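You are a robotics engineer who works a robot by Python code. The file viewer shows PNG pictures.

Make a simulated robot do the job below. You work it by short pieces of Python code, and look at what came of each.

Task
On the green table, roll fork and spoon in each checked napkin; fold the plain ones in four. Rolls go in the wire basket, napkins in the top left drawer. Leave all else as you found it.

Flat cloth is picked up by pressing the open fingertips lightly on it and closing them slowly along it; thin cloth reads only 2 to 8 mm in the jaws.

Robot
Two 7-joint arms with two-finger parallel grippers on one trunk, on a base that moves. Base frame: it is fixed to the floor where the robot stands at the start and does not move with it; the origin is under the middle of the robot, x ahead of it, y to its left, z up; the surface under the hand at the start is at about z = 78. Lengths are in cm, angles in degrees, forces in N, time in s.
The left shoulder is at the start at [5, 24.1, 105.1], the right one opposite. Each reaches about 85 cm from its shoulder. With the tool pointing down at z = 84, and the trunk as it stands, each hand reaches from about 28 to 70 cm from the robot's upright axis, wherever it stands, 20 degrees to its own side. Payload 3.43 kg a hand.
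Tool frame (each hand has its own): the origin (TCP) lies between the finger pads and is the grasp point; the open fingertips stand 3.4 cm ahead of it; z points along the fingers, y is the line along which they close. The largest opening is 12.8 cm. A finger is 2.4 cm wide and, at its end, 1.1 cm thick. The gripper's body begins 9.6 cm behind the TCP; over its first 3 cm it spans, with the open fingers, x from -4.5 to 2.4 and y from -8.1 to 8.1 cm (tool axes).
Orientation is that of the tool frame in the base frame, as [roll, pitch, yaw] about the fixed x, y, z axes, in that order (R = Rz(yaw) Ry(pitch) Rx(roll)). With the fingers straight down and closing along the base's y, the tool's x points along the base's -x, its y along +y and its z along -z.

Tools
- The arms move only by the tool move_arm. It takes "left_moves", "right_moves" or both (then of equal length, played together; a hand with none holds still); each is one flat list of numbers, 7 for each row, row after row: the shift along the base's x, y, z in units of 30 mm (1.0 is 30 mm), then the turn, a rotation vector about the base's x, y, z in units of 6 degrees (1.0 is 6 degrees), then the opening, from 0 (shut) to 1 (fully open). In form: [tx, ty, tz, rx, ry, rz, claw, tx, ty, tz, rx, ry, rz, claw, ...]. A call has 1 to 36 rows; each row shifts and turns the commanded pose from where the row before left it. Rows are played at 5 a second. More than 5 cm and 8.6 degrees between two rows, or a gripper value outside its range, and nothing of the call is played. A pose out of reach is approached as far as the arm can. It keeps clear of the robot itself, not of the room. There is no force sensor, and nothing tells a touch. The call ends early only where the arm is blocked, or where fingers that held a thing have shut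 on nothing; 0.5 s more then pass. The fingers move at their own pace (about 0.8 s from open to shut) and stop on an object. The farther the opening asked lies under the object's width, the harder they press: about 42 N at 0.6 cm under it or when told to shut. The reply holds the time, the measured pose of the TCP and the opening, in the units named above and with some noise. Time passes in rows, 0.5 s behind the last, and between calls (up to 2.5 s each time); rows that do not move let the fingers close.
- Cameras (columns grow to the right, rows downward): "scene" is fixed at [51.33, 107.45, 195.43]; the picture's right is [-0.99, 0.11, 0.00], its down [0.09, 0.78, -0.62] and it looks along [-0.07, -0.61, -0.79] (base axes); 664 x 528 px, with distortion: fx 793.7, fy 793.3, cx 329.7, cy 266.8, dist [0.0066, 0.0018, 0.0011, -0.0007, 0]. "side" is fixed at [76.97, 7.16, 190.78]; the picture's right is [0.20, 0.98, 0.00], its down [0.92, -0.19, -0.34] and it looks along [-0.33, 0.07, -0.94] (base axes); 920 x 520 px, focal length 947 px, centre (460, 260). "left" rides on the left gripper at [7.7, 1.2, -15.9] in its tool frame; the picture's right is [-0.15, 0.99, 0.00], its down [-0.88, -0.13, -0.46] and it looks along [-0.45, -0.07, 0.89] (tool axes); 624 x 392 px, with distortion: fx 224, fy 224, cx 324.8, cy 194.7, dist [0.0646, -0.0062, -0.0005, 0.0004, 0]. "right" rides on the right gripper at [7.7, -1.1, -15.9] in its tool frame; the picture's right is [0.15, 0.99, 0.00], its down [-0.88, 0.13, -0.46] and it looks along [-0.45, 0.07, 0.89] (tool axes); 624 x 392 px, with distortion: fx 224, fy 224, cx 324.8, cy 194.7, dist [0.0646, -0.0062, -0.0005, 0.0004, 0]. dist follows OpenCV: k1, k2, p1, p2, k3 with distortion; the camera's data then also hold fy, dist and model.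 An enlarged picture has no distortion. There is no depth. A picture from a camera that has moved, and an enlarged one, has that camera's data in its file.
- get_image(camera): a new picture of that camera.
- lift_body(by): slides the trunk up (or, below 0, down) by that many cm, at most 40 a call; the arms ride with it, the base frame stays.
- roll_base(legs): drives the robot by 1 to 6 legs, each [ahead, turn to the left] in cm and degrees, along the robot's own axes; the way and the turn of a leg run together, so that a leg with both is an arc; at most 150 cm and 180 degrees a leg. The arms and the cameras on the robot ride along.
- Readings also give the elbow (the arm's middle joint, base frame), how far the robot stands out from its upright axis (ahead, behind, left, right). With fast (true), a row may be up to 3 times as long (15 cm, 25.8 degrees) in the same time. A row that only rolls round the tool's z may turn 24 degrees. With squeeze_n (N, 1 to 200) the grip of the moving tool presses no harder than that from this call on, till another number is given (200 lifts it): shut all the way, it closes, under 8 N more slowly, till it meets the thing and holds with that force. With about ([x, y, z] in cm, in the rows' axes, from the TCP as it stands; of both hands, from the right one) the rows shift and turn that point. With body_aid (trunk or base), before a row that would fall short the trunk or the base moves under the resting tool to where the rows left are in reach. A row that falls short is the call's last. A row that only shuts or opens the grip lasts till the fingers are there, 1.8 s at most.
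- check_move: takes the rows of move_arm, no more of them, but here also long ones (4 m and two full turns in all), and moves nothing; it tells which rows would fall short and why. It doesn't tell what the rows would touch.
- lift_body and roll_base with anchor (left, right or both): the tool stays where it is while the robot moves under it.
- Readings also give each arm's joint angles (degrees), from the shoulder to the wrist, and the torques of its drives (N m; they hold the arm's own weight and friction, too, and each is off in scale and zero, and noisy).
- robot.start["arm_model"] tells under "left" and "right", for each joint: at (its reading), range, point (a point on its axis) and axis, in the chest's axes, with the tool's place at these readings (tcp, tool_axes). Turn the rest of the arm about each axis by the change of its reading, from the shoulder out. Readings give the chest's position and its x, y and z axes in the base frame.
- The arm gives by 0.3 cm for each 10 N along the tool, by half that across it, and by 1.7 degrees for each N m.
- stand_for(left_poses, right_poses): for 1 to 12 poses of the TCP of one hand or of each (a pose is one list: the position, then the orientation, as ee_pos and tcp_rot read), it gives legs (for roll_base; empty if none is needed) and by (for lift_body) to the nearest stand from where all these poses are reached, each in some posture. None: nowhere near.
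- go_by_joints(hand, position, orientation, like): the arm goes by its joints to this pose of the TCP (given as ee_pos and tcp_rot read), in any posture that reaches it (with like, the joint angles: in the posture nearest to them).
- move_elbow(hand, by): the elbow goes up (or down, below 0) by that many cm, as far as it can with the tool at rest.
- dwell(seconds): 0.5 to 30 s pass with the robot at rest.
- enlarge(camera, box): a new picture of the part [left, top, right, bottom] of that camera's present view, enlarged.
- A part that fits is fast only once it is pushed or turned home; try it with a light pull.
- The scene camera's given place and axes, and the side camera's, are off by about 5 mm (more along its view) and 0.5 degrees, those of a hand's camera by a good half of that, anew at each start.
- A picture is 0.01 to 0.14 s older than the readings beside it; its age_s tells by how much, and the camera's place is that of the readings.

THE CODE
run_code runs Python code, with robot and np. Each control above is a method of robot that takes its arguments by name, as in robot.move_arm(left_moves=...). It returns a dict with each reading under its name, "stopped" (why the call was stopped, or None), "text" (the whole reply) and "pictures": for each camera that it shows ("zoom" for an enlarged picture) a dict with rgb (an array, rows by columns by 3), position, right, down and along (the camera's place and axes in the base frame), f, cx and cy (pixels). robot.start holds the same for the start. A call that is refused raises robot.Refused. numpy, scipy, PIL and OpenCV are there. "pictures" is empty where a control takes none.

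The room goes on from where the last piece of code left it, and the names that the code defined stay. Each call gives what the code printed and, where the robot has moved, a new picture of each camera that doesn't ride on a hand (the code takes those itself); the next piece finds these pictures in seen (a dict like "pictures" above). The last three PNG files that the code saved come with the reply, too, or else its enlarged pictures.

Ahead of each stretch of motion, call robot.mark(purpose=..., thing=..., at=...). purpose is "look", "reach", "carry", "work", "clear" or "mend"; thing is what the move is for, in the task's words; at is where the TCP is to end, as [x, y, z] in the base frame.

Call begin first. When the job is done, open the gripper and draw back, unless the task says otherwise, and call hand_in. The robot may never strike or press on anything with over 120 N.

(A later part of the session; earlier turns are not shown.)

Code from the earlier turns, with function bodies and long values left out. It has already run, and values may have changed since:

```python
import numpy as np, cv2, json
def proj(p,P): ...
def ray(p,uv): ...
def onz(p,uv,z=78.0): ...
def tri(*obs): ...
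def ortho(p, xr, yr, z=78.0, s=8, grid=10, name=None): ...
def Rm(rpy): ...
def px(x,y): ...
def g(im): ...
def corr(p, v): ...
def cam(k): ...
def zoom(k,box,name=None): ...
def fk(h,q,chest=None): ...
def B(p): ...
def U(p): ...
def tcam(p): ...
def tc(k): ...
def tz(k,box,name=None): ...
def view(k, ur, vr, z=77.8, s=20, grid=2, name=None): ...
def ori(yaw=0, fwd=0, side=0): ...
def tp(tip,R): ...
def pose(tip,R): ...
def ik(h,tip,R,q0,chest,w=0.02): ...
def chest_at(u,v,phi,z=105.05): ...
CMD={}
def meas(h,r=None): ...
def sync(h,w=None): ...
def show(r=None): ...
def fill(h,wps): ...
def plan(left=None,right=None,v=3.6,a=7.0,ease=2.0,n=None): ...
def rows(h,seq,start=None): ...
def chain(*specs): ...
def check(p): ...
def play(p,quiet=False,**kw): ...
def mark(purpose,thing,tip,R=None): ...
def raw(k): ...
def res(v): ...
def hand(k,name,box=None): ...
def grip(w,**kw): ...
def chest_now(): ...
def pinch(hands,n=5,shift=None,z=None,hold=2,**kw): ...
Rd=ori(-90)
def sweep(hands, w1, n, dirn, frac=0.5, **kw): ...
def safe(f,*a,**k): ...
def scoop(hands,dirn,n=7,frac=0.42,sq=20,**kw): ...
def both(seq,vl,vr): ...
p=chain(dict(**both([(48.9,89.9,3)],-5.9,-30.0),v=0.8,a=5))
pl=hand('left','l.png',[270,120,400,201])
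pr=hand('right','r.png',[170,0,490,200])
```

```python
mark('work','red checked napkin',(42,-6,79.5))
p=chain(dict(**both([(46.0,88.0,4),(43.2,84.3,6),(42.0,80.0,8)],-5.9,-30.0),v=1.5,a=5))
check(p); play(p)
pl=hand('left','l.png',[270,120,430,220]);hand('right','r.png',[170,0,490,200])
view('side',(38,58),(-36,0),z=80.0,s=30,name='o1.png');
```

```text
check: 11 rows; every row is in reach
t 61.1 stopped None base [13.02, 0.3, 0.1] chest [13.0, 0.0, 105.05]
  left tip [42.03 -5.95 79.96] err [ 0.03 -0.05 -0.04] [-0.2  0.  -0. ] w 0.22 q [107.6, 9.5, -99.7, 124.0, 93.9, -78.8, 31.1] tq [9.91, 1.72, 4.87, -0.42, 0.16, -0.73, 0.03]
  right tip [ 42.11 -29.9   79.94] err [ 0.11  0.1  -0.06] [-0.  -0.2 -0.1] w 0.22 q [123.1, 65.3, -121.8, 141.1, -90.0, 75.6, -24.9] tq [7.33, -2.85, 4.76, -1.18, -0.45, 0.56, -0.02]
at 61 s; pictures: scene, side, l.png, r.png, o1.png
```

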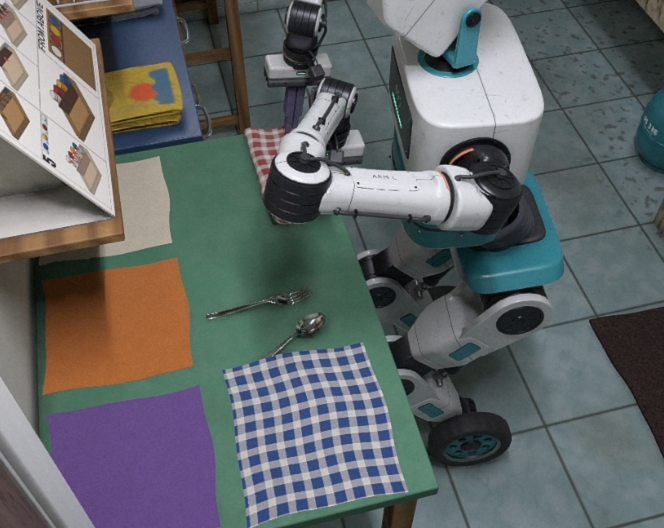

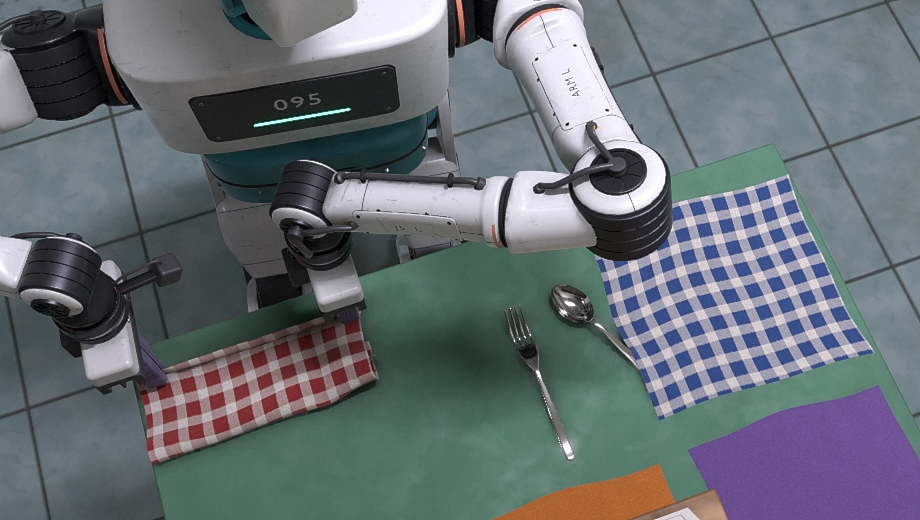

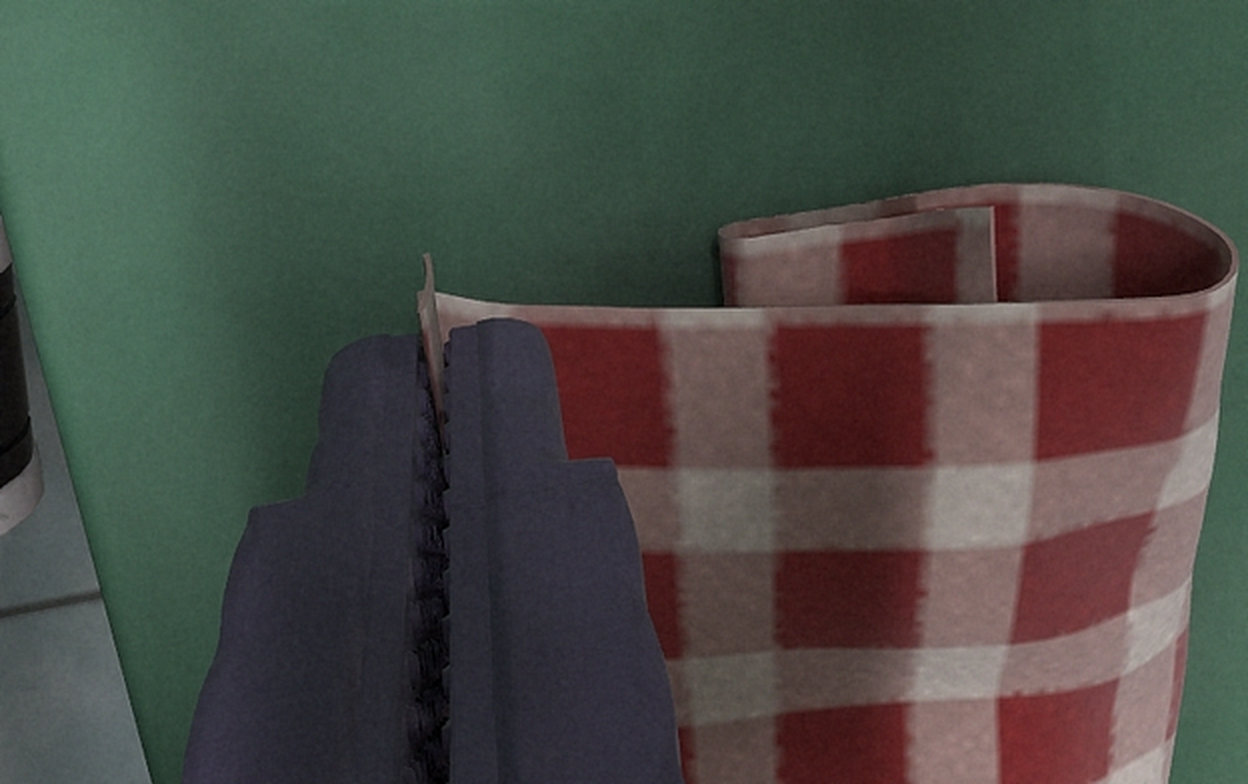

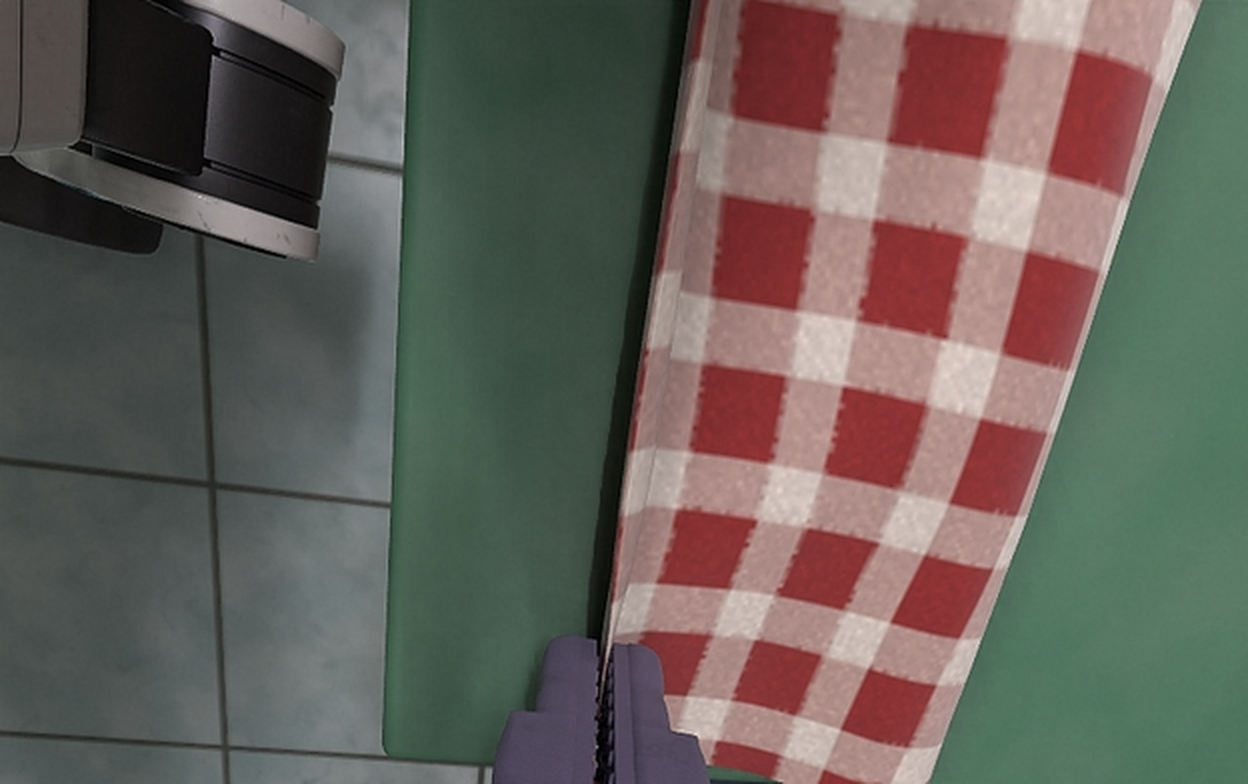

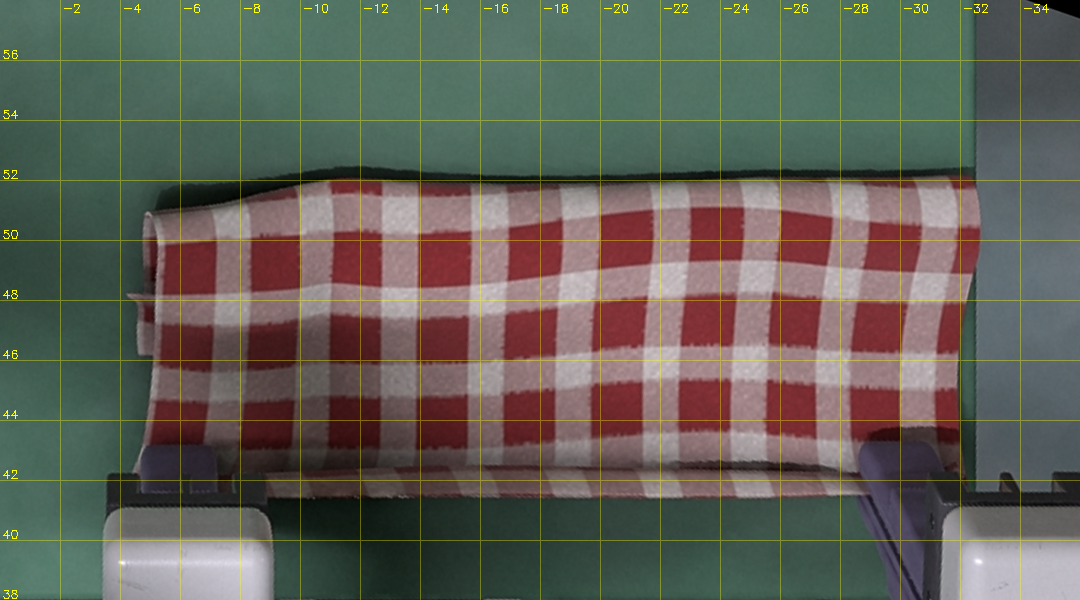

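```python
mark('clear','red checked napkin',(41.5,-30,83))
p=chain(dict(left=[((42,-5.9,79.6),None,2.0),((41.8,-5.8,79.8),None,4.4)],right=[((42,-30,79.6),None,2.0),((41.8,-30.1,79.8),None,4.4)],n=4))
play(p,quiet=True)
pl=hand('left','l.png',[270,120,430,220])
mark('reach','red roll',(49.2,-17,79))
p=chain(dict(left=[((41.6,-5,83),ori(-90,fwd=5)),((44,3,85.5),ori(-75)),((48,9,86),ori(-60))],
             right=[((41.7,-30,83),ori(-90,fwd=5)),((45,-24,85.5),Rd,6.5),((49.2,-17,84),Rd,8.0)],v=2.8))
check(p); play(p)
hand('right','r.png',[165,20,485,220])
view('side',(36,58),(-36,0),z=79.5,s=30,name='o1.png');
```

```text
check: 10 rows; every row is in reach
t 64.8 stopped None base [13.02, 0.3, 0.1] chest [13.0, -0.01, 105.04]
  left tip [48.02  9.02 85.9 ] err [ 0.02  0.02 -0.1 ] [-0.1  0.2 -0.2] w 4.39 q [112.8, 45.7, -97.9, 127.4, 107.9, -87.2, 28.0] tq [10.06, -1.72, 5.7, -1.8, -0.05, -0.16, 0.05]
  right tip [ 49.29 -16.96  83.9 ] err [ 0.09  0.04 -0.1 ] [ 0.   0.2 -0.2] w 7.92 q [120.4, 29.3, -112.9, 113.9, -67.8, 73.9, -21.7] tq [11.89, -0.59, 5.6, -1.52, 0.1, -0.06, -0.05]
at 65 s; pictures: scene, side, l.png, r.png, o1.png
```

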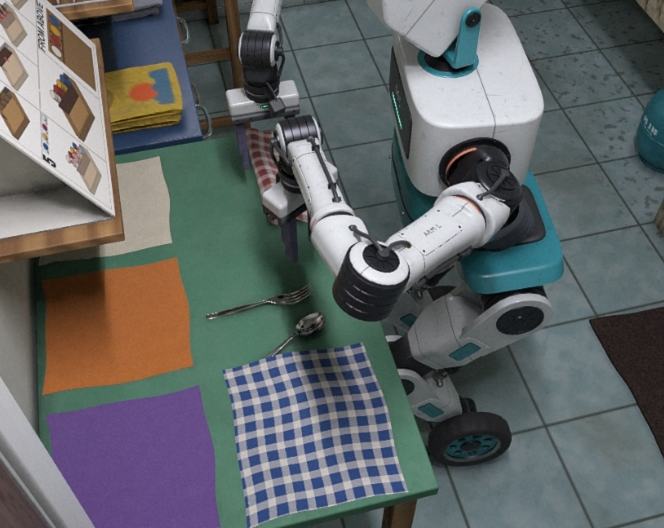

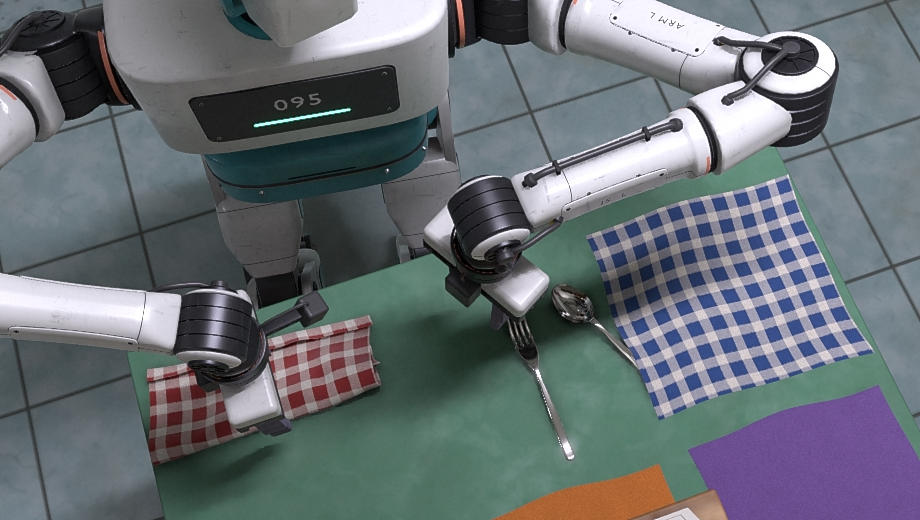

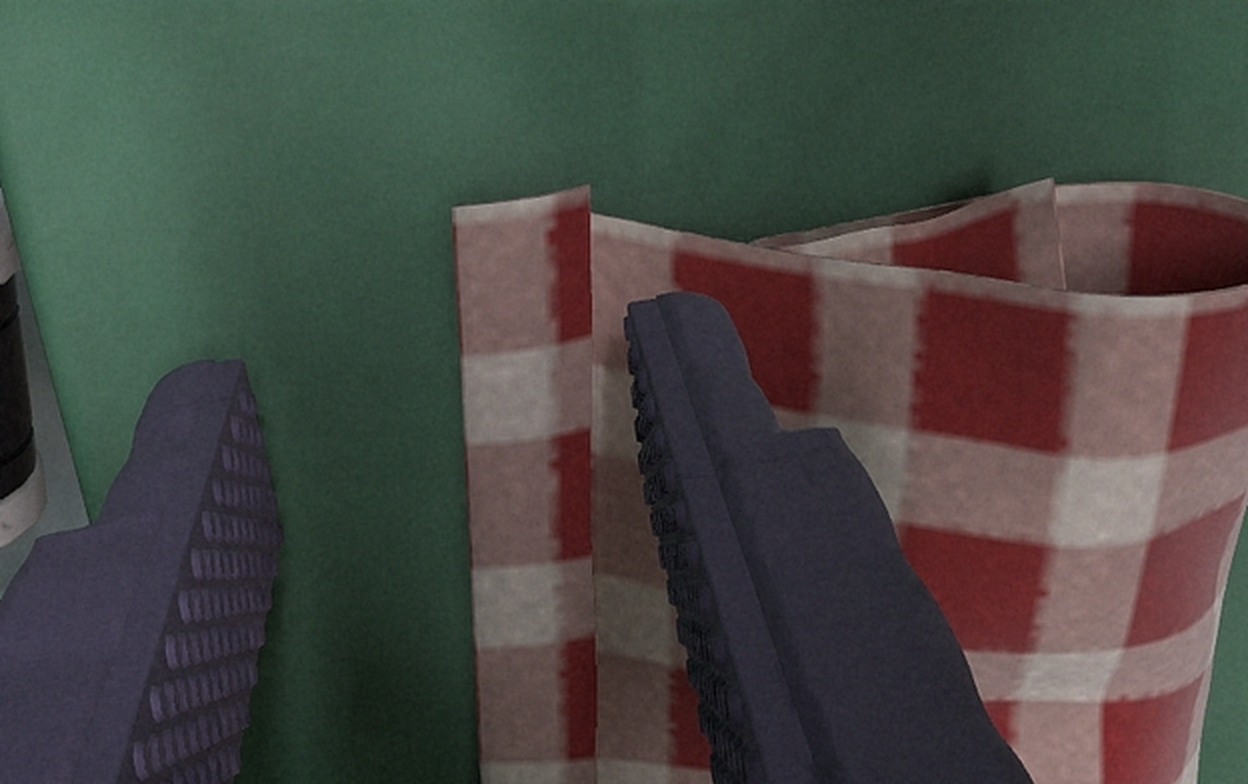

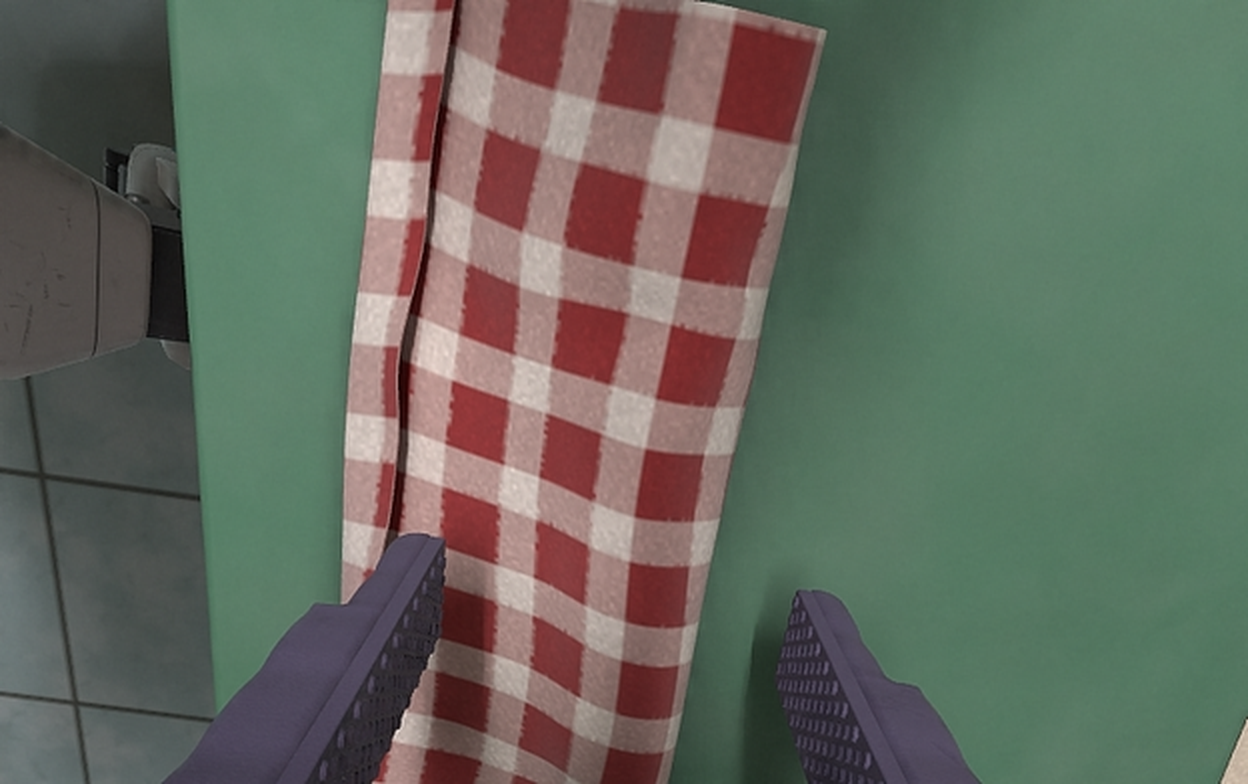

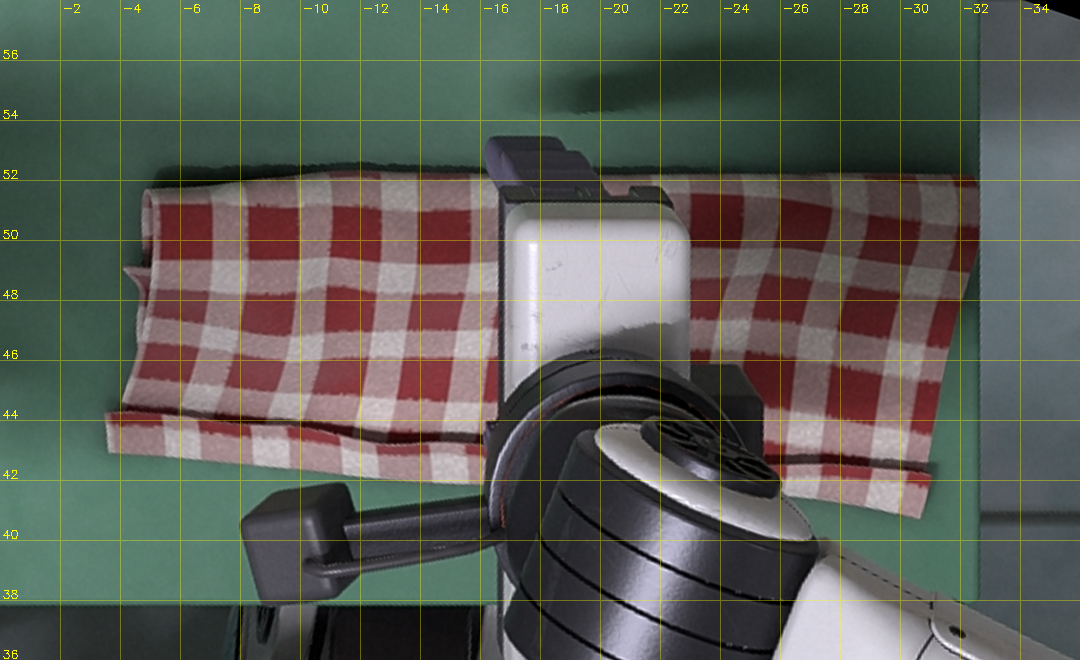

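```python
mark('reach','red roll',(49.8,-17,78.3))
play(chain(dict(right=[((49.6,-17,78.35),None,7.4)],v=1.5)),quiet=True)
t,R,w=CMD['right']
play({'right':[[t+np.array([0.4*min(i,6)/6,0,0]),R,x] for i,x in enumerate([6.3,5.2,4.1,3.0,1.9,0,0,0,0],1)]},squeeze_n=15)
hand('right','r.png',[165,0,485,200]);hand('left','l.png')
view('side',(36,58),(-36,0),z=79.5,s=30,name='o1.png');
```

```text
t 72.6 stopped None base [13.02, 0.3, 0.1] chest [12.98, 0.0, 105.04]
  left tip [48.02  9.01 85.92] err [ 0.02  0.01 -0.08] [-0.   0.1 -0.3] w 4.39 q [112.8, 45.6, -97.9, 127.4, 107.9, -87.2, 28.0] tq [10.02, -1.28, 5.68, -1.84, -0.01, -0.07, -0.04]
  right tip [ 50.14 -16.98  78.33] err [ 0.14  0.02 -0.02] [-0.2 -0.2 -0.2] w 1.01 q [114.2, 27.6, -116.7, 113.5, -75.5, 68.7, -19.7] tq [11.25, -0.56, 5.35, -1.01, -0.02, -0.12, 0.0]
at 73 s; pictures: scene, side, r.png, l.png, o1.png
```

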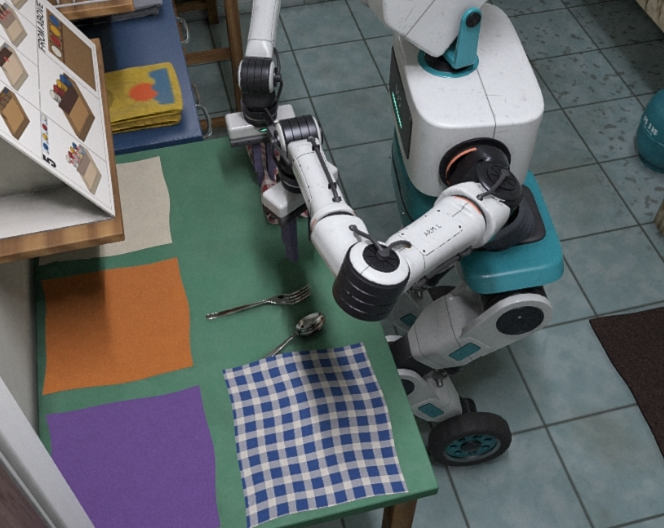

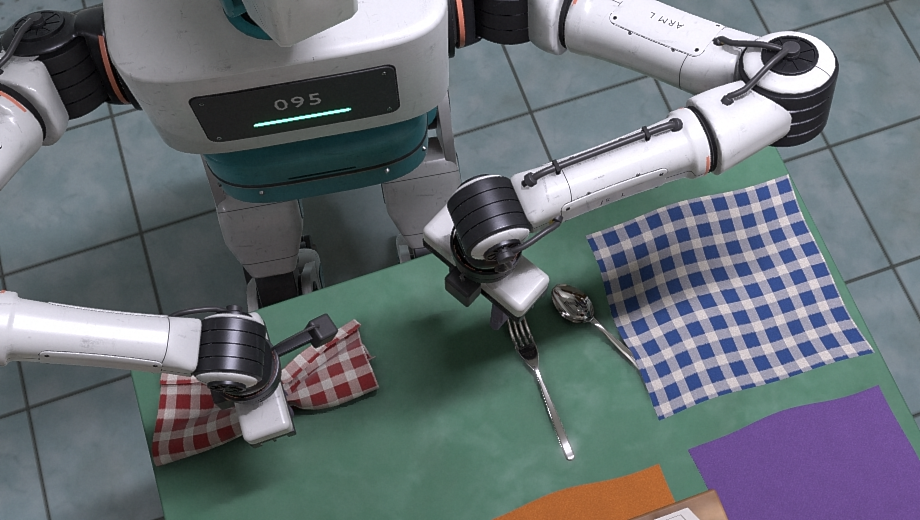

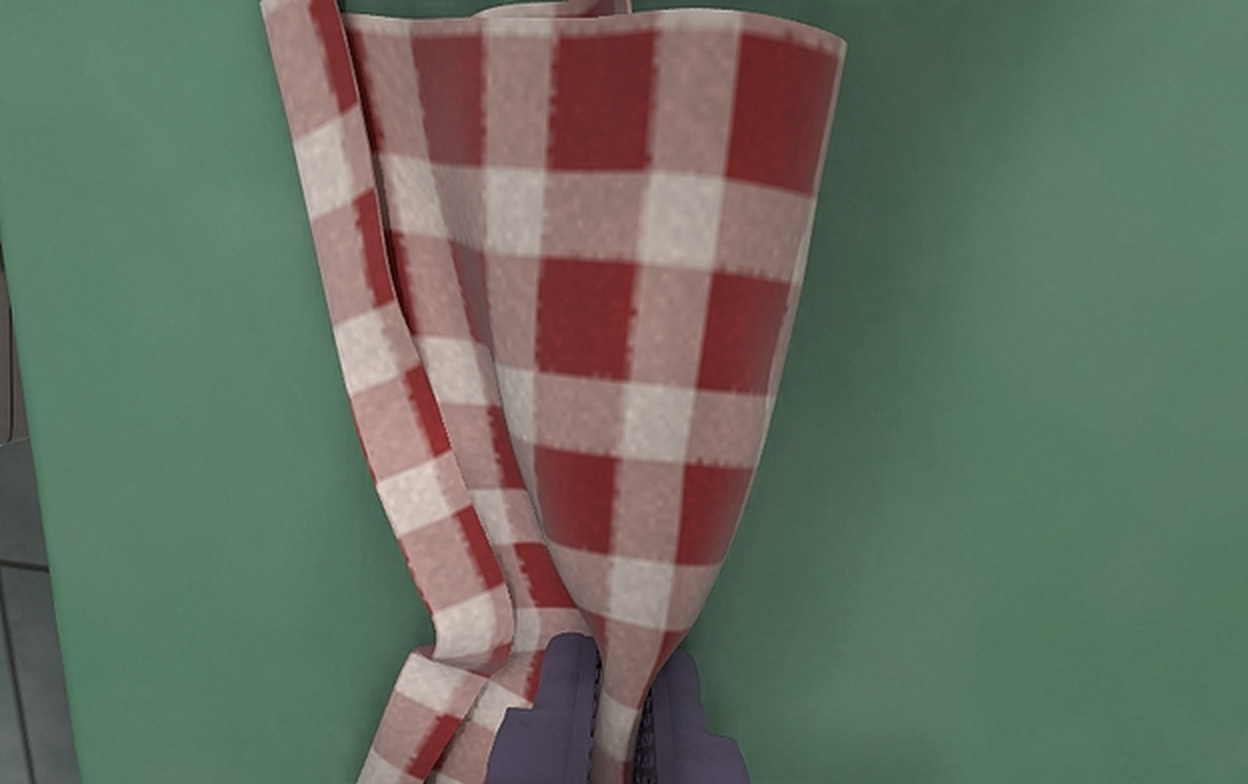

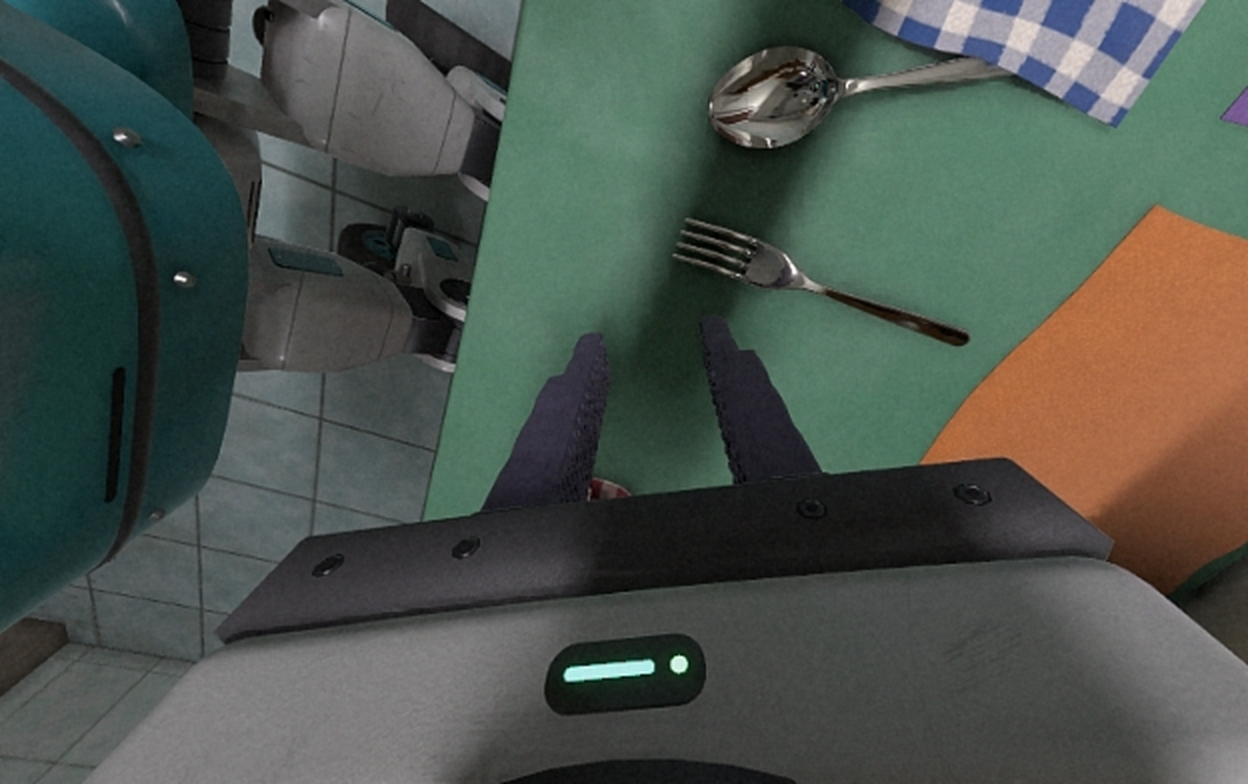

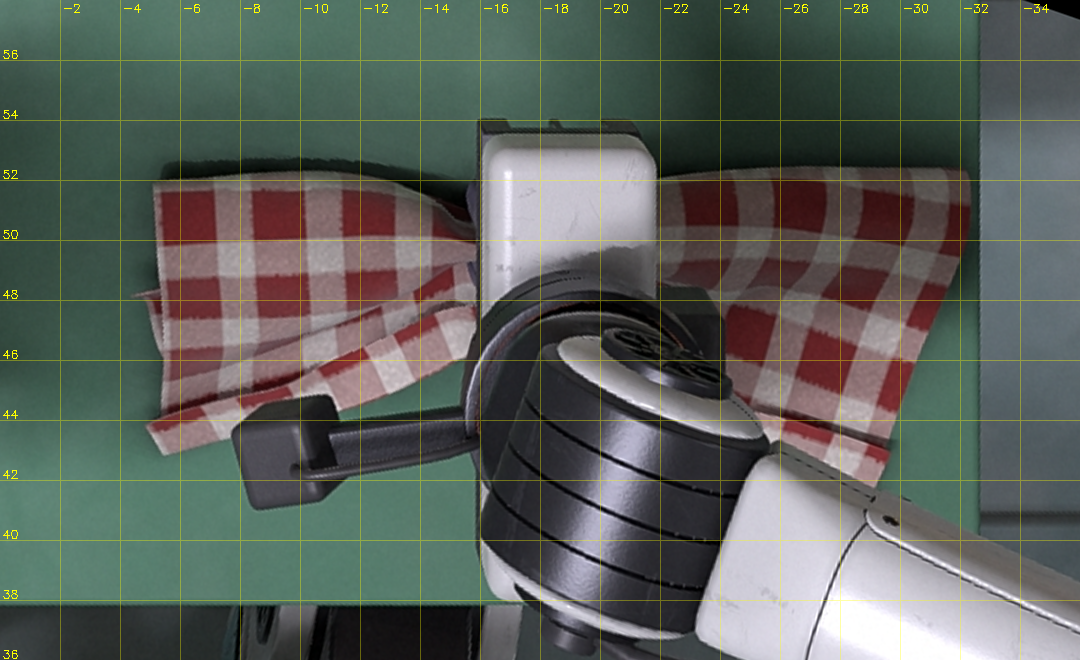

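```python
mark('work','red roll',(55,-17,85))
play(chain(dict(right=[((50.8,-17,81.5),),((54,-16.5,85),)],v=1.6)))
hand('right','r.png',[165,0,485,200]);pe=tz('scene',[190,100,330,236],'z1.png')
view('side',(40,64),(-36,0),z=85,s=28,name='o1.png');
```

```text
t 74.5 stopped None base [13.02, 0.3, 0.1] chest [13.01, 0.0, 104.93]
  left tip [48.04  9.01 85.92] err [ 0.04  0.01 -0.08] [-0.   0.1 -0.3] w 4.39 q [112.9, 45.6, -97.8, 127.4, 108.1, -87.3, 28.0] tq [9.43, -0.96, 5.66, -1.73, -0.03, -0.02, -0.03]
  right tip [ 54.14 -16.45  84.91] err [ 0.14  0.05 -0.09] [-0.2 -0.1 -0.2] w 0.94 q [118.3, 25.0, -111.8, 102.1, -66.5, 76.9, -28.4] tq [13.06, 0.02, 6.31, -1.81, -0.08, -0.05, 0.0]
at 75 s; pictures: scene, side, r.png, z1.png, o1.png
```

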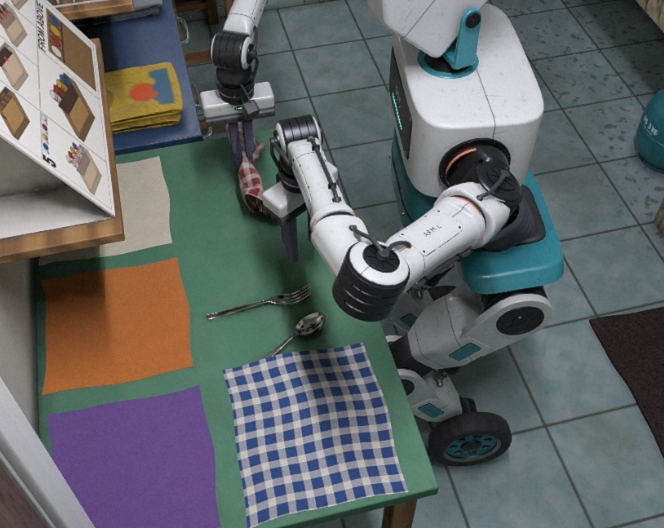

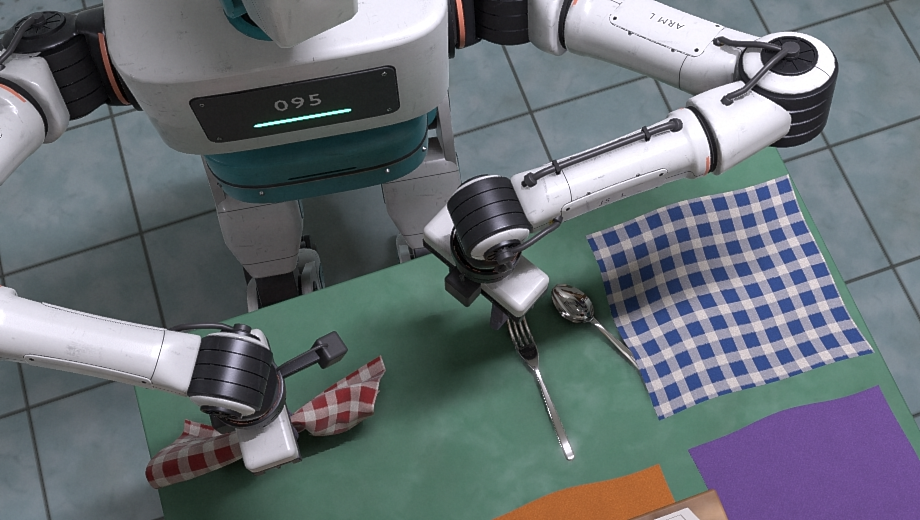

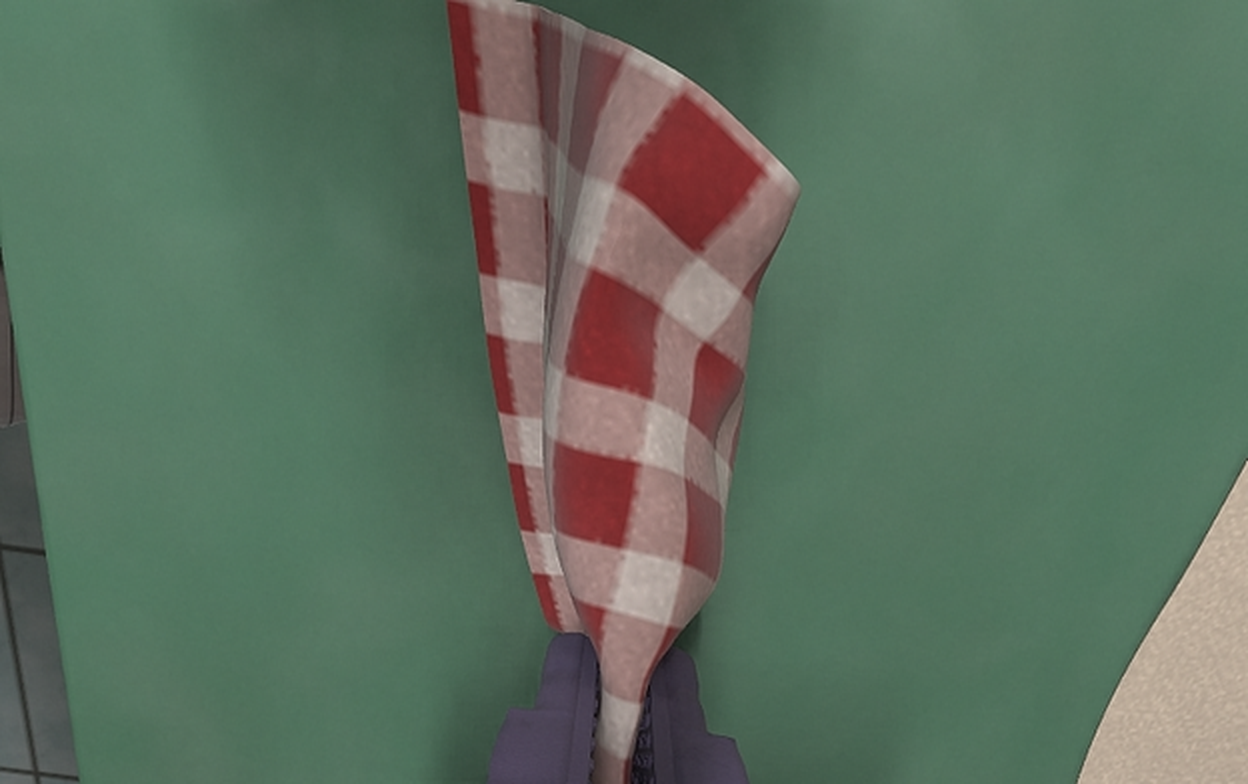

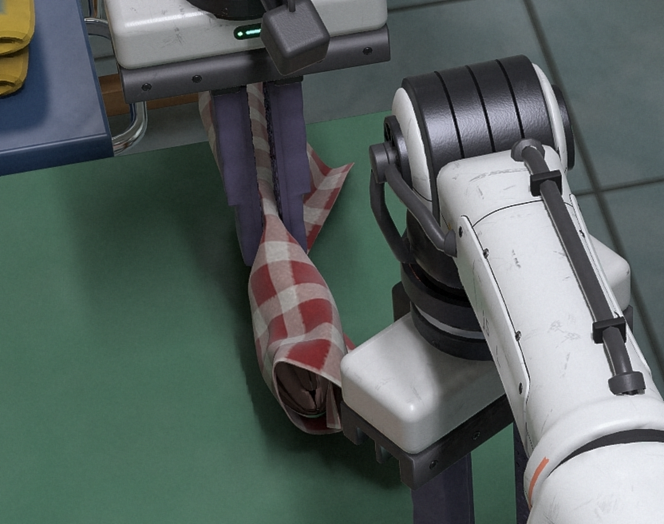

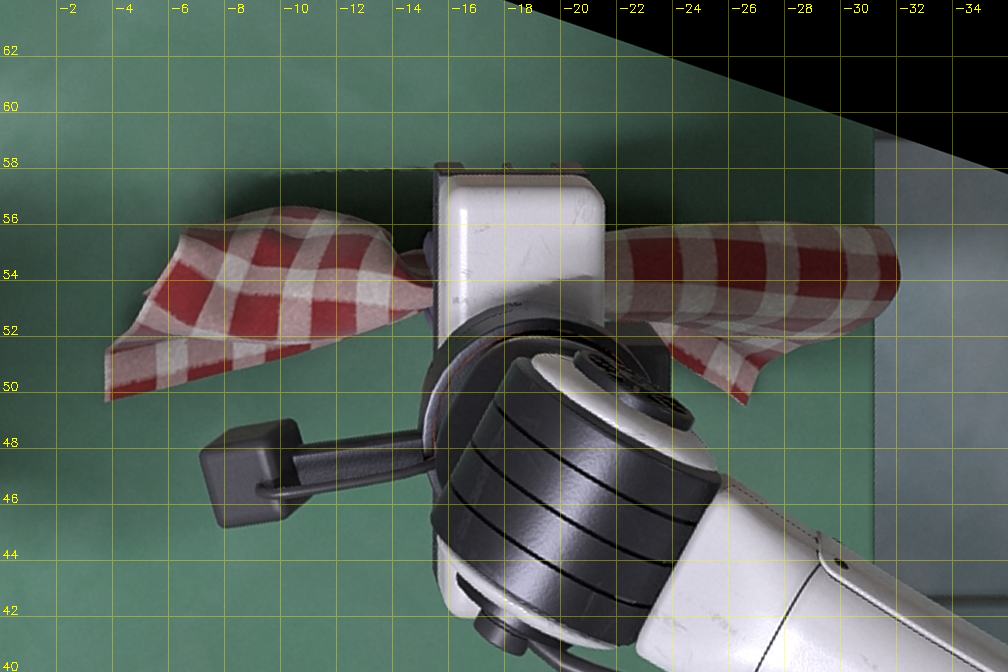

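```python
mark('work','red roll',(48,-16,79))
p=chain(dict(right=[((58.5,-16,88.0),),((59.5,-16,87.0),),((56.5,-16,84.6),),((52.5,-16,81.6),),((49.0,-16,79.5),)],v=1.6))
check(p); play(p)
hand('right','r.png',[165,0,485,200]);pe=tz('scene',[190,100,330,236],'z1.png')
view('side',(40,64),(-36,0),z=79,s=28,name='o1.png');
```

```text
check: 15 rows; every row is in reach
t 78.1 stopped None base [13.02, 0.3, 0.1] chest [12.98, 0.01, 104.99]
  left tip [48.02  9.03 85.91] err [ 0.02  0.03 -0.09] [-0.   0.1 -0.3] w 4.39 q [112.9, 45.6, -97.9, 127.4, 107.9, -87.2, 28.0] tq [9.41, -1.58, 5.61, -1.97, -0.06, -0.05, 0.01]
  right tip [ 49.27 -15.9   79.79] err [0.27 0.1  0.29] [ 0.2 -0.5 -0.3] w 0.94 q [115.9, 27.0, -115.1, 115.0, -73.8, 69.4, -17.7] tq [9.52, -0.21, 3.65, 0.35, 0.47, 0.36, 0.02]
at 79 s; pictures: scene, side, r.png, z1.png, o1.png
```

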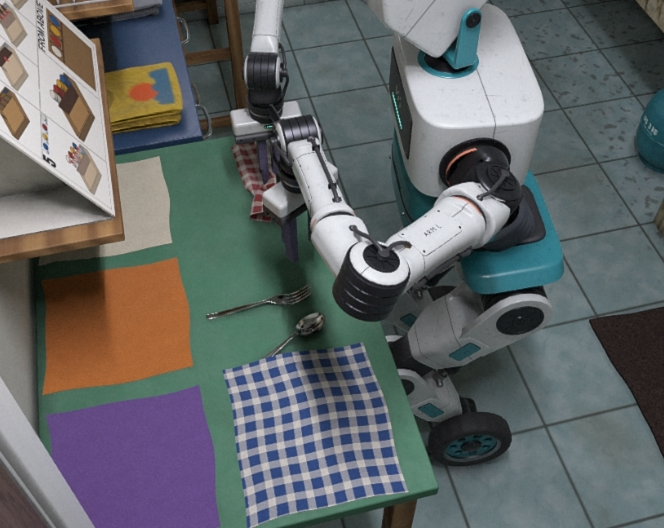

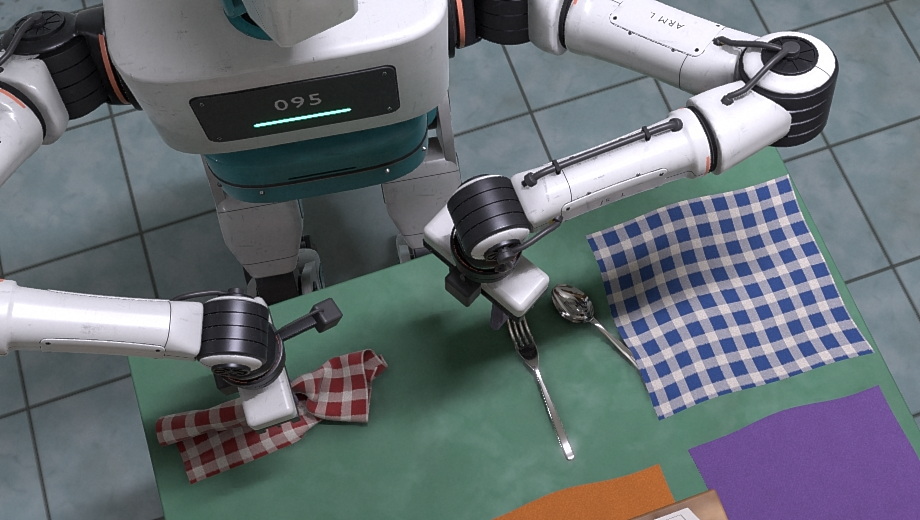

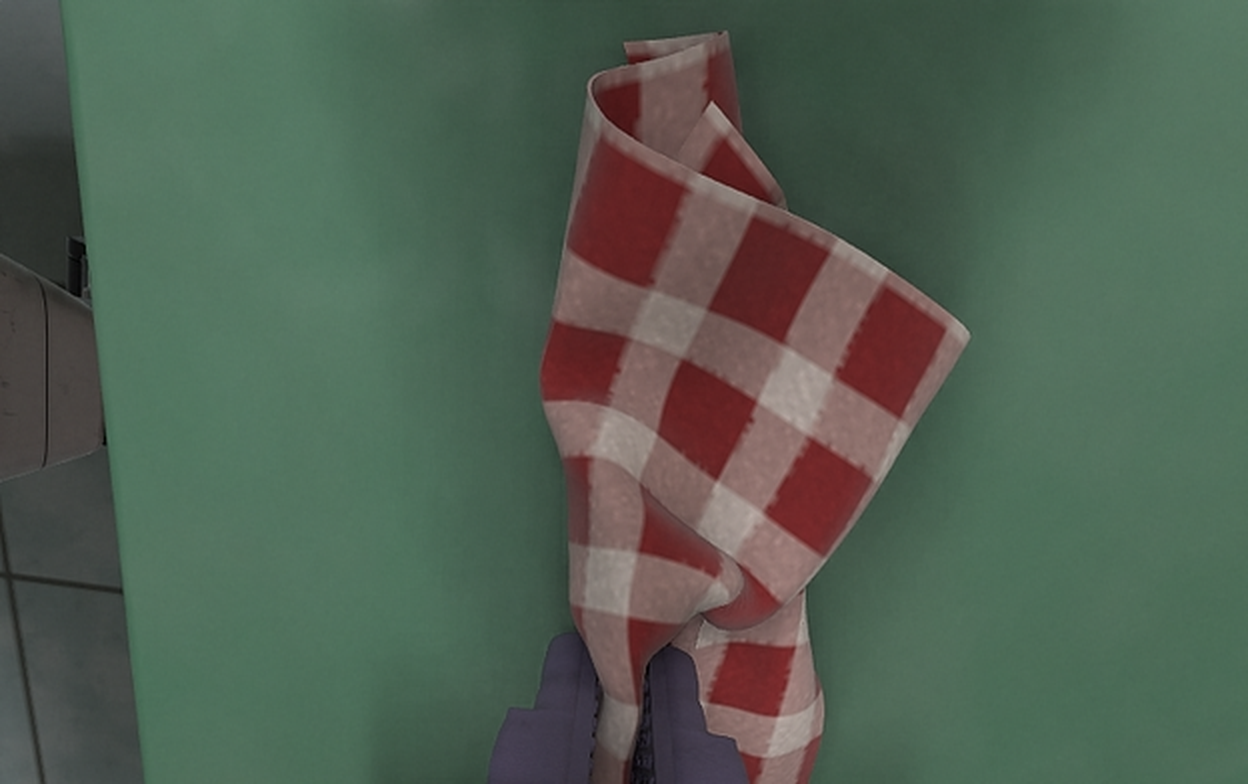

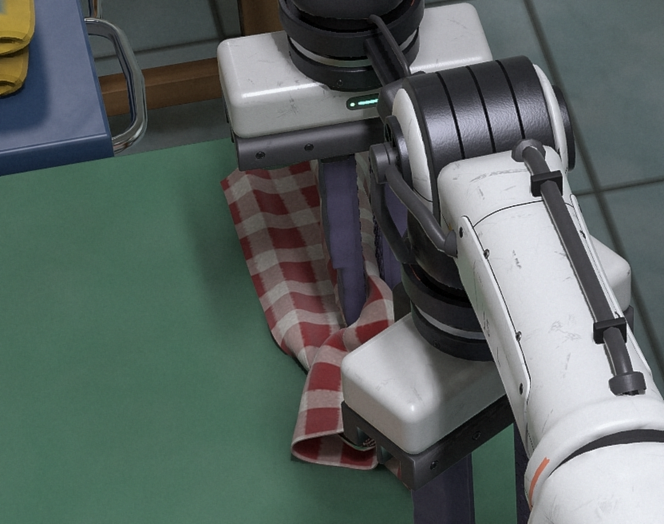

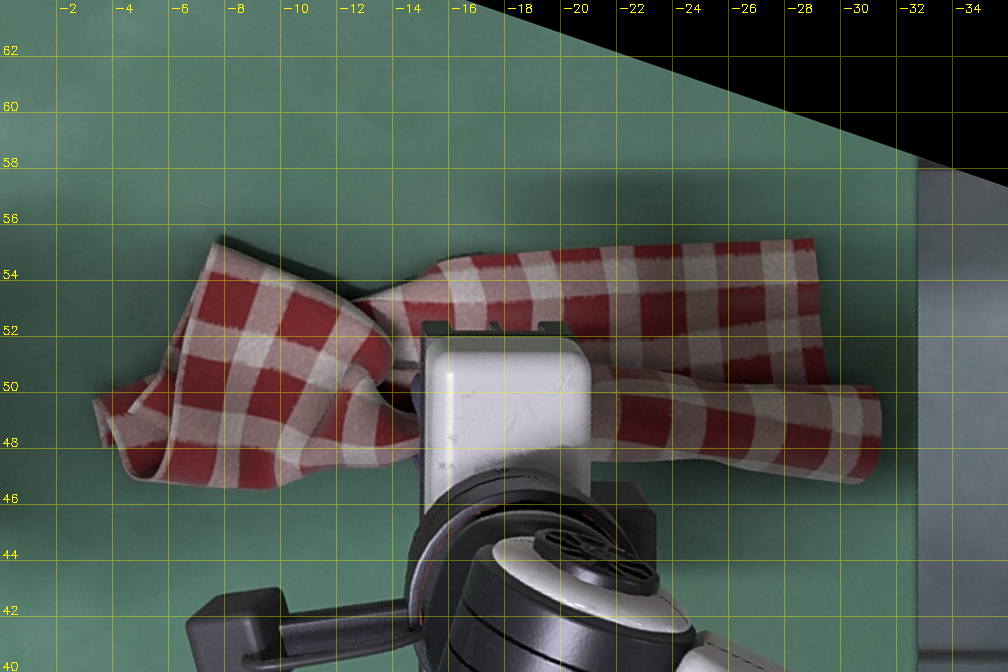

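```python
show()
pe=tz('scene',[235,165,305,228],'z1.png')
hand('right','r.png',[260,0,440,112])
view('side',(44,58),(-18,0),z=79.5,s=55,name='o1.png');
```

```text
t 78.1 stopped None base [13.02, 0.3, 0.1] chest [12.98, 0.01, 104.99]
  left tip [48.02  9.03 85.91] err [ 0.02  0.03 -0.09] [-0.   0.1 -0.3] w 4.39 q [112.9, 45.6, -97.9, 127.4, 107.9, -87.2, 28.0] tq [9.41, -1.58, 5.61, -1.97, -0.06, -0.05, 0.01]
  right tip [ 49.27 -15.9   79.79] err [0.27 0.1  0.29] [ 0.2 -0.5 -0.3] w 0.94 q [115.9, 27.0, -115.1, 115.0, -73.8, 69.4, -17.7] tq [9.52, -0.21, 3.65, 0.35, 0.47, 0.36, 0.02]
at 82 s; pictures: z1.png, r.png, o1.png
```

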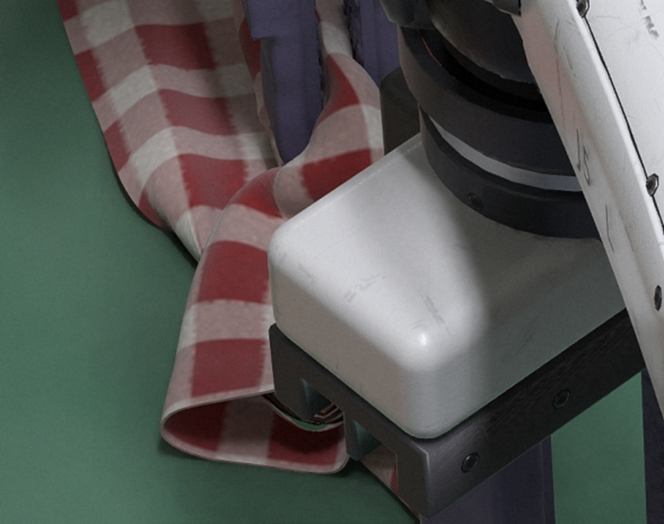

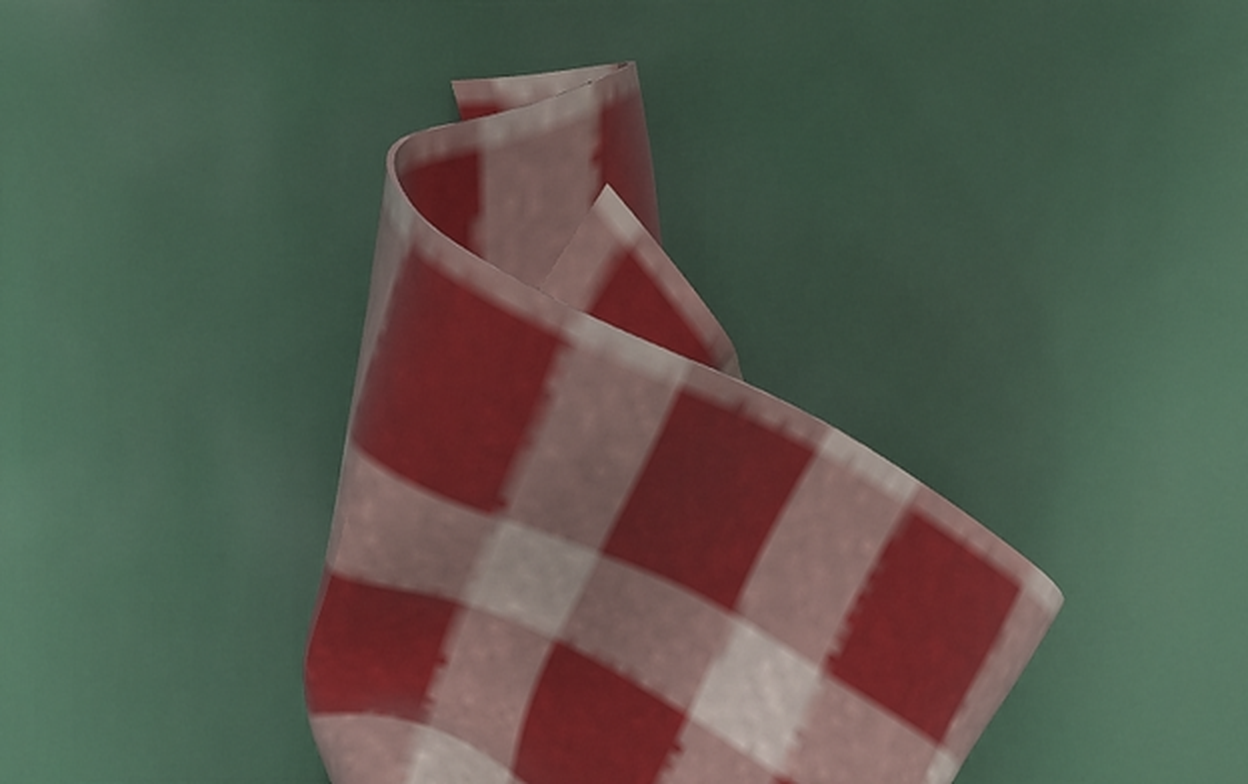

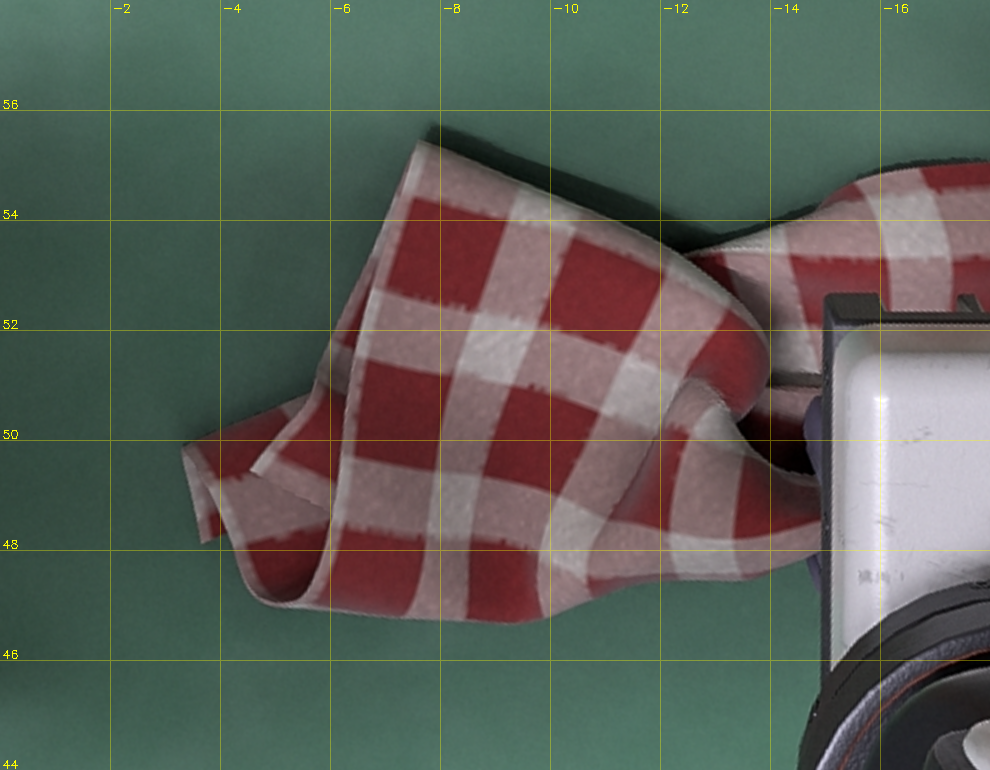

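```python
mark('mend','red roll',(52.5,-16,79.9))
p=chain(dict(right=[((48.3,-16,83),),((45,-16,88),),((43.6,-16,87.6),),((46.5,-16,84.6),),((50,-16,81.6),),((52.8,-16,79.9),)],v=1.7))
check(p); play(p,squeeze_n=25)
hand('right','r.png',[165,0,485,200]);pe=tz('scene',[190,100,330,236],'z1.png')
view('side',(38,62),(-36,0),z=79,s=28,name='o1.png');
```

```text
check: 16 rows; every row is in reach
t 85.9 stopped None base [13.02, 0.3, 0.1] chest [12.98, -0.0, 105.01]
  left tip [48.02  9.01 85.93] err [ 0.02  0.01 -0.07] [-0.   0.1 -0.3] w 4.39 q [112.9, 45.6, -97.9, 127.4, 107.9, -87.2, 28.0] tq [9.78, -1.0, 5.7, -1.89, -0.08, 0.0, -0.04]
  right tip [ 52.89 -15.97  79.8 ] err [ 0.09  0.03 -0.1 ] [-0.2  0.  -0.1] w 0.94 q [114.4, 24.2, -115.4, 106.1, -71.9, 70.7, -24.1] tq [12.84, -0.3, 6.16, -1.83, -0.2, -0.18, 0.04]
at 86 s; pictures: scene, side, r.png, z1.png, o1.png
```

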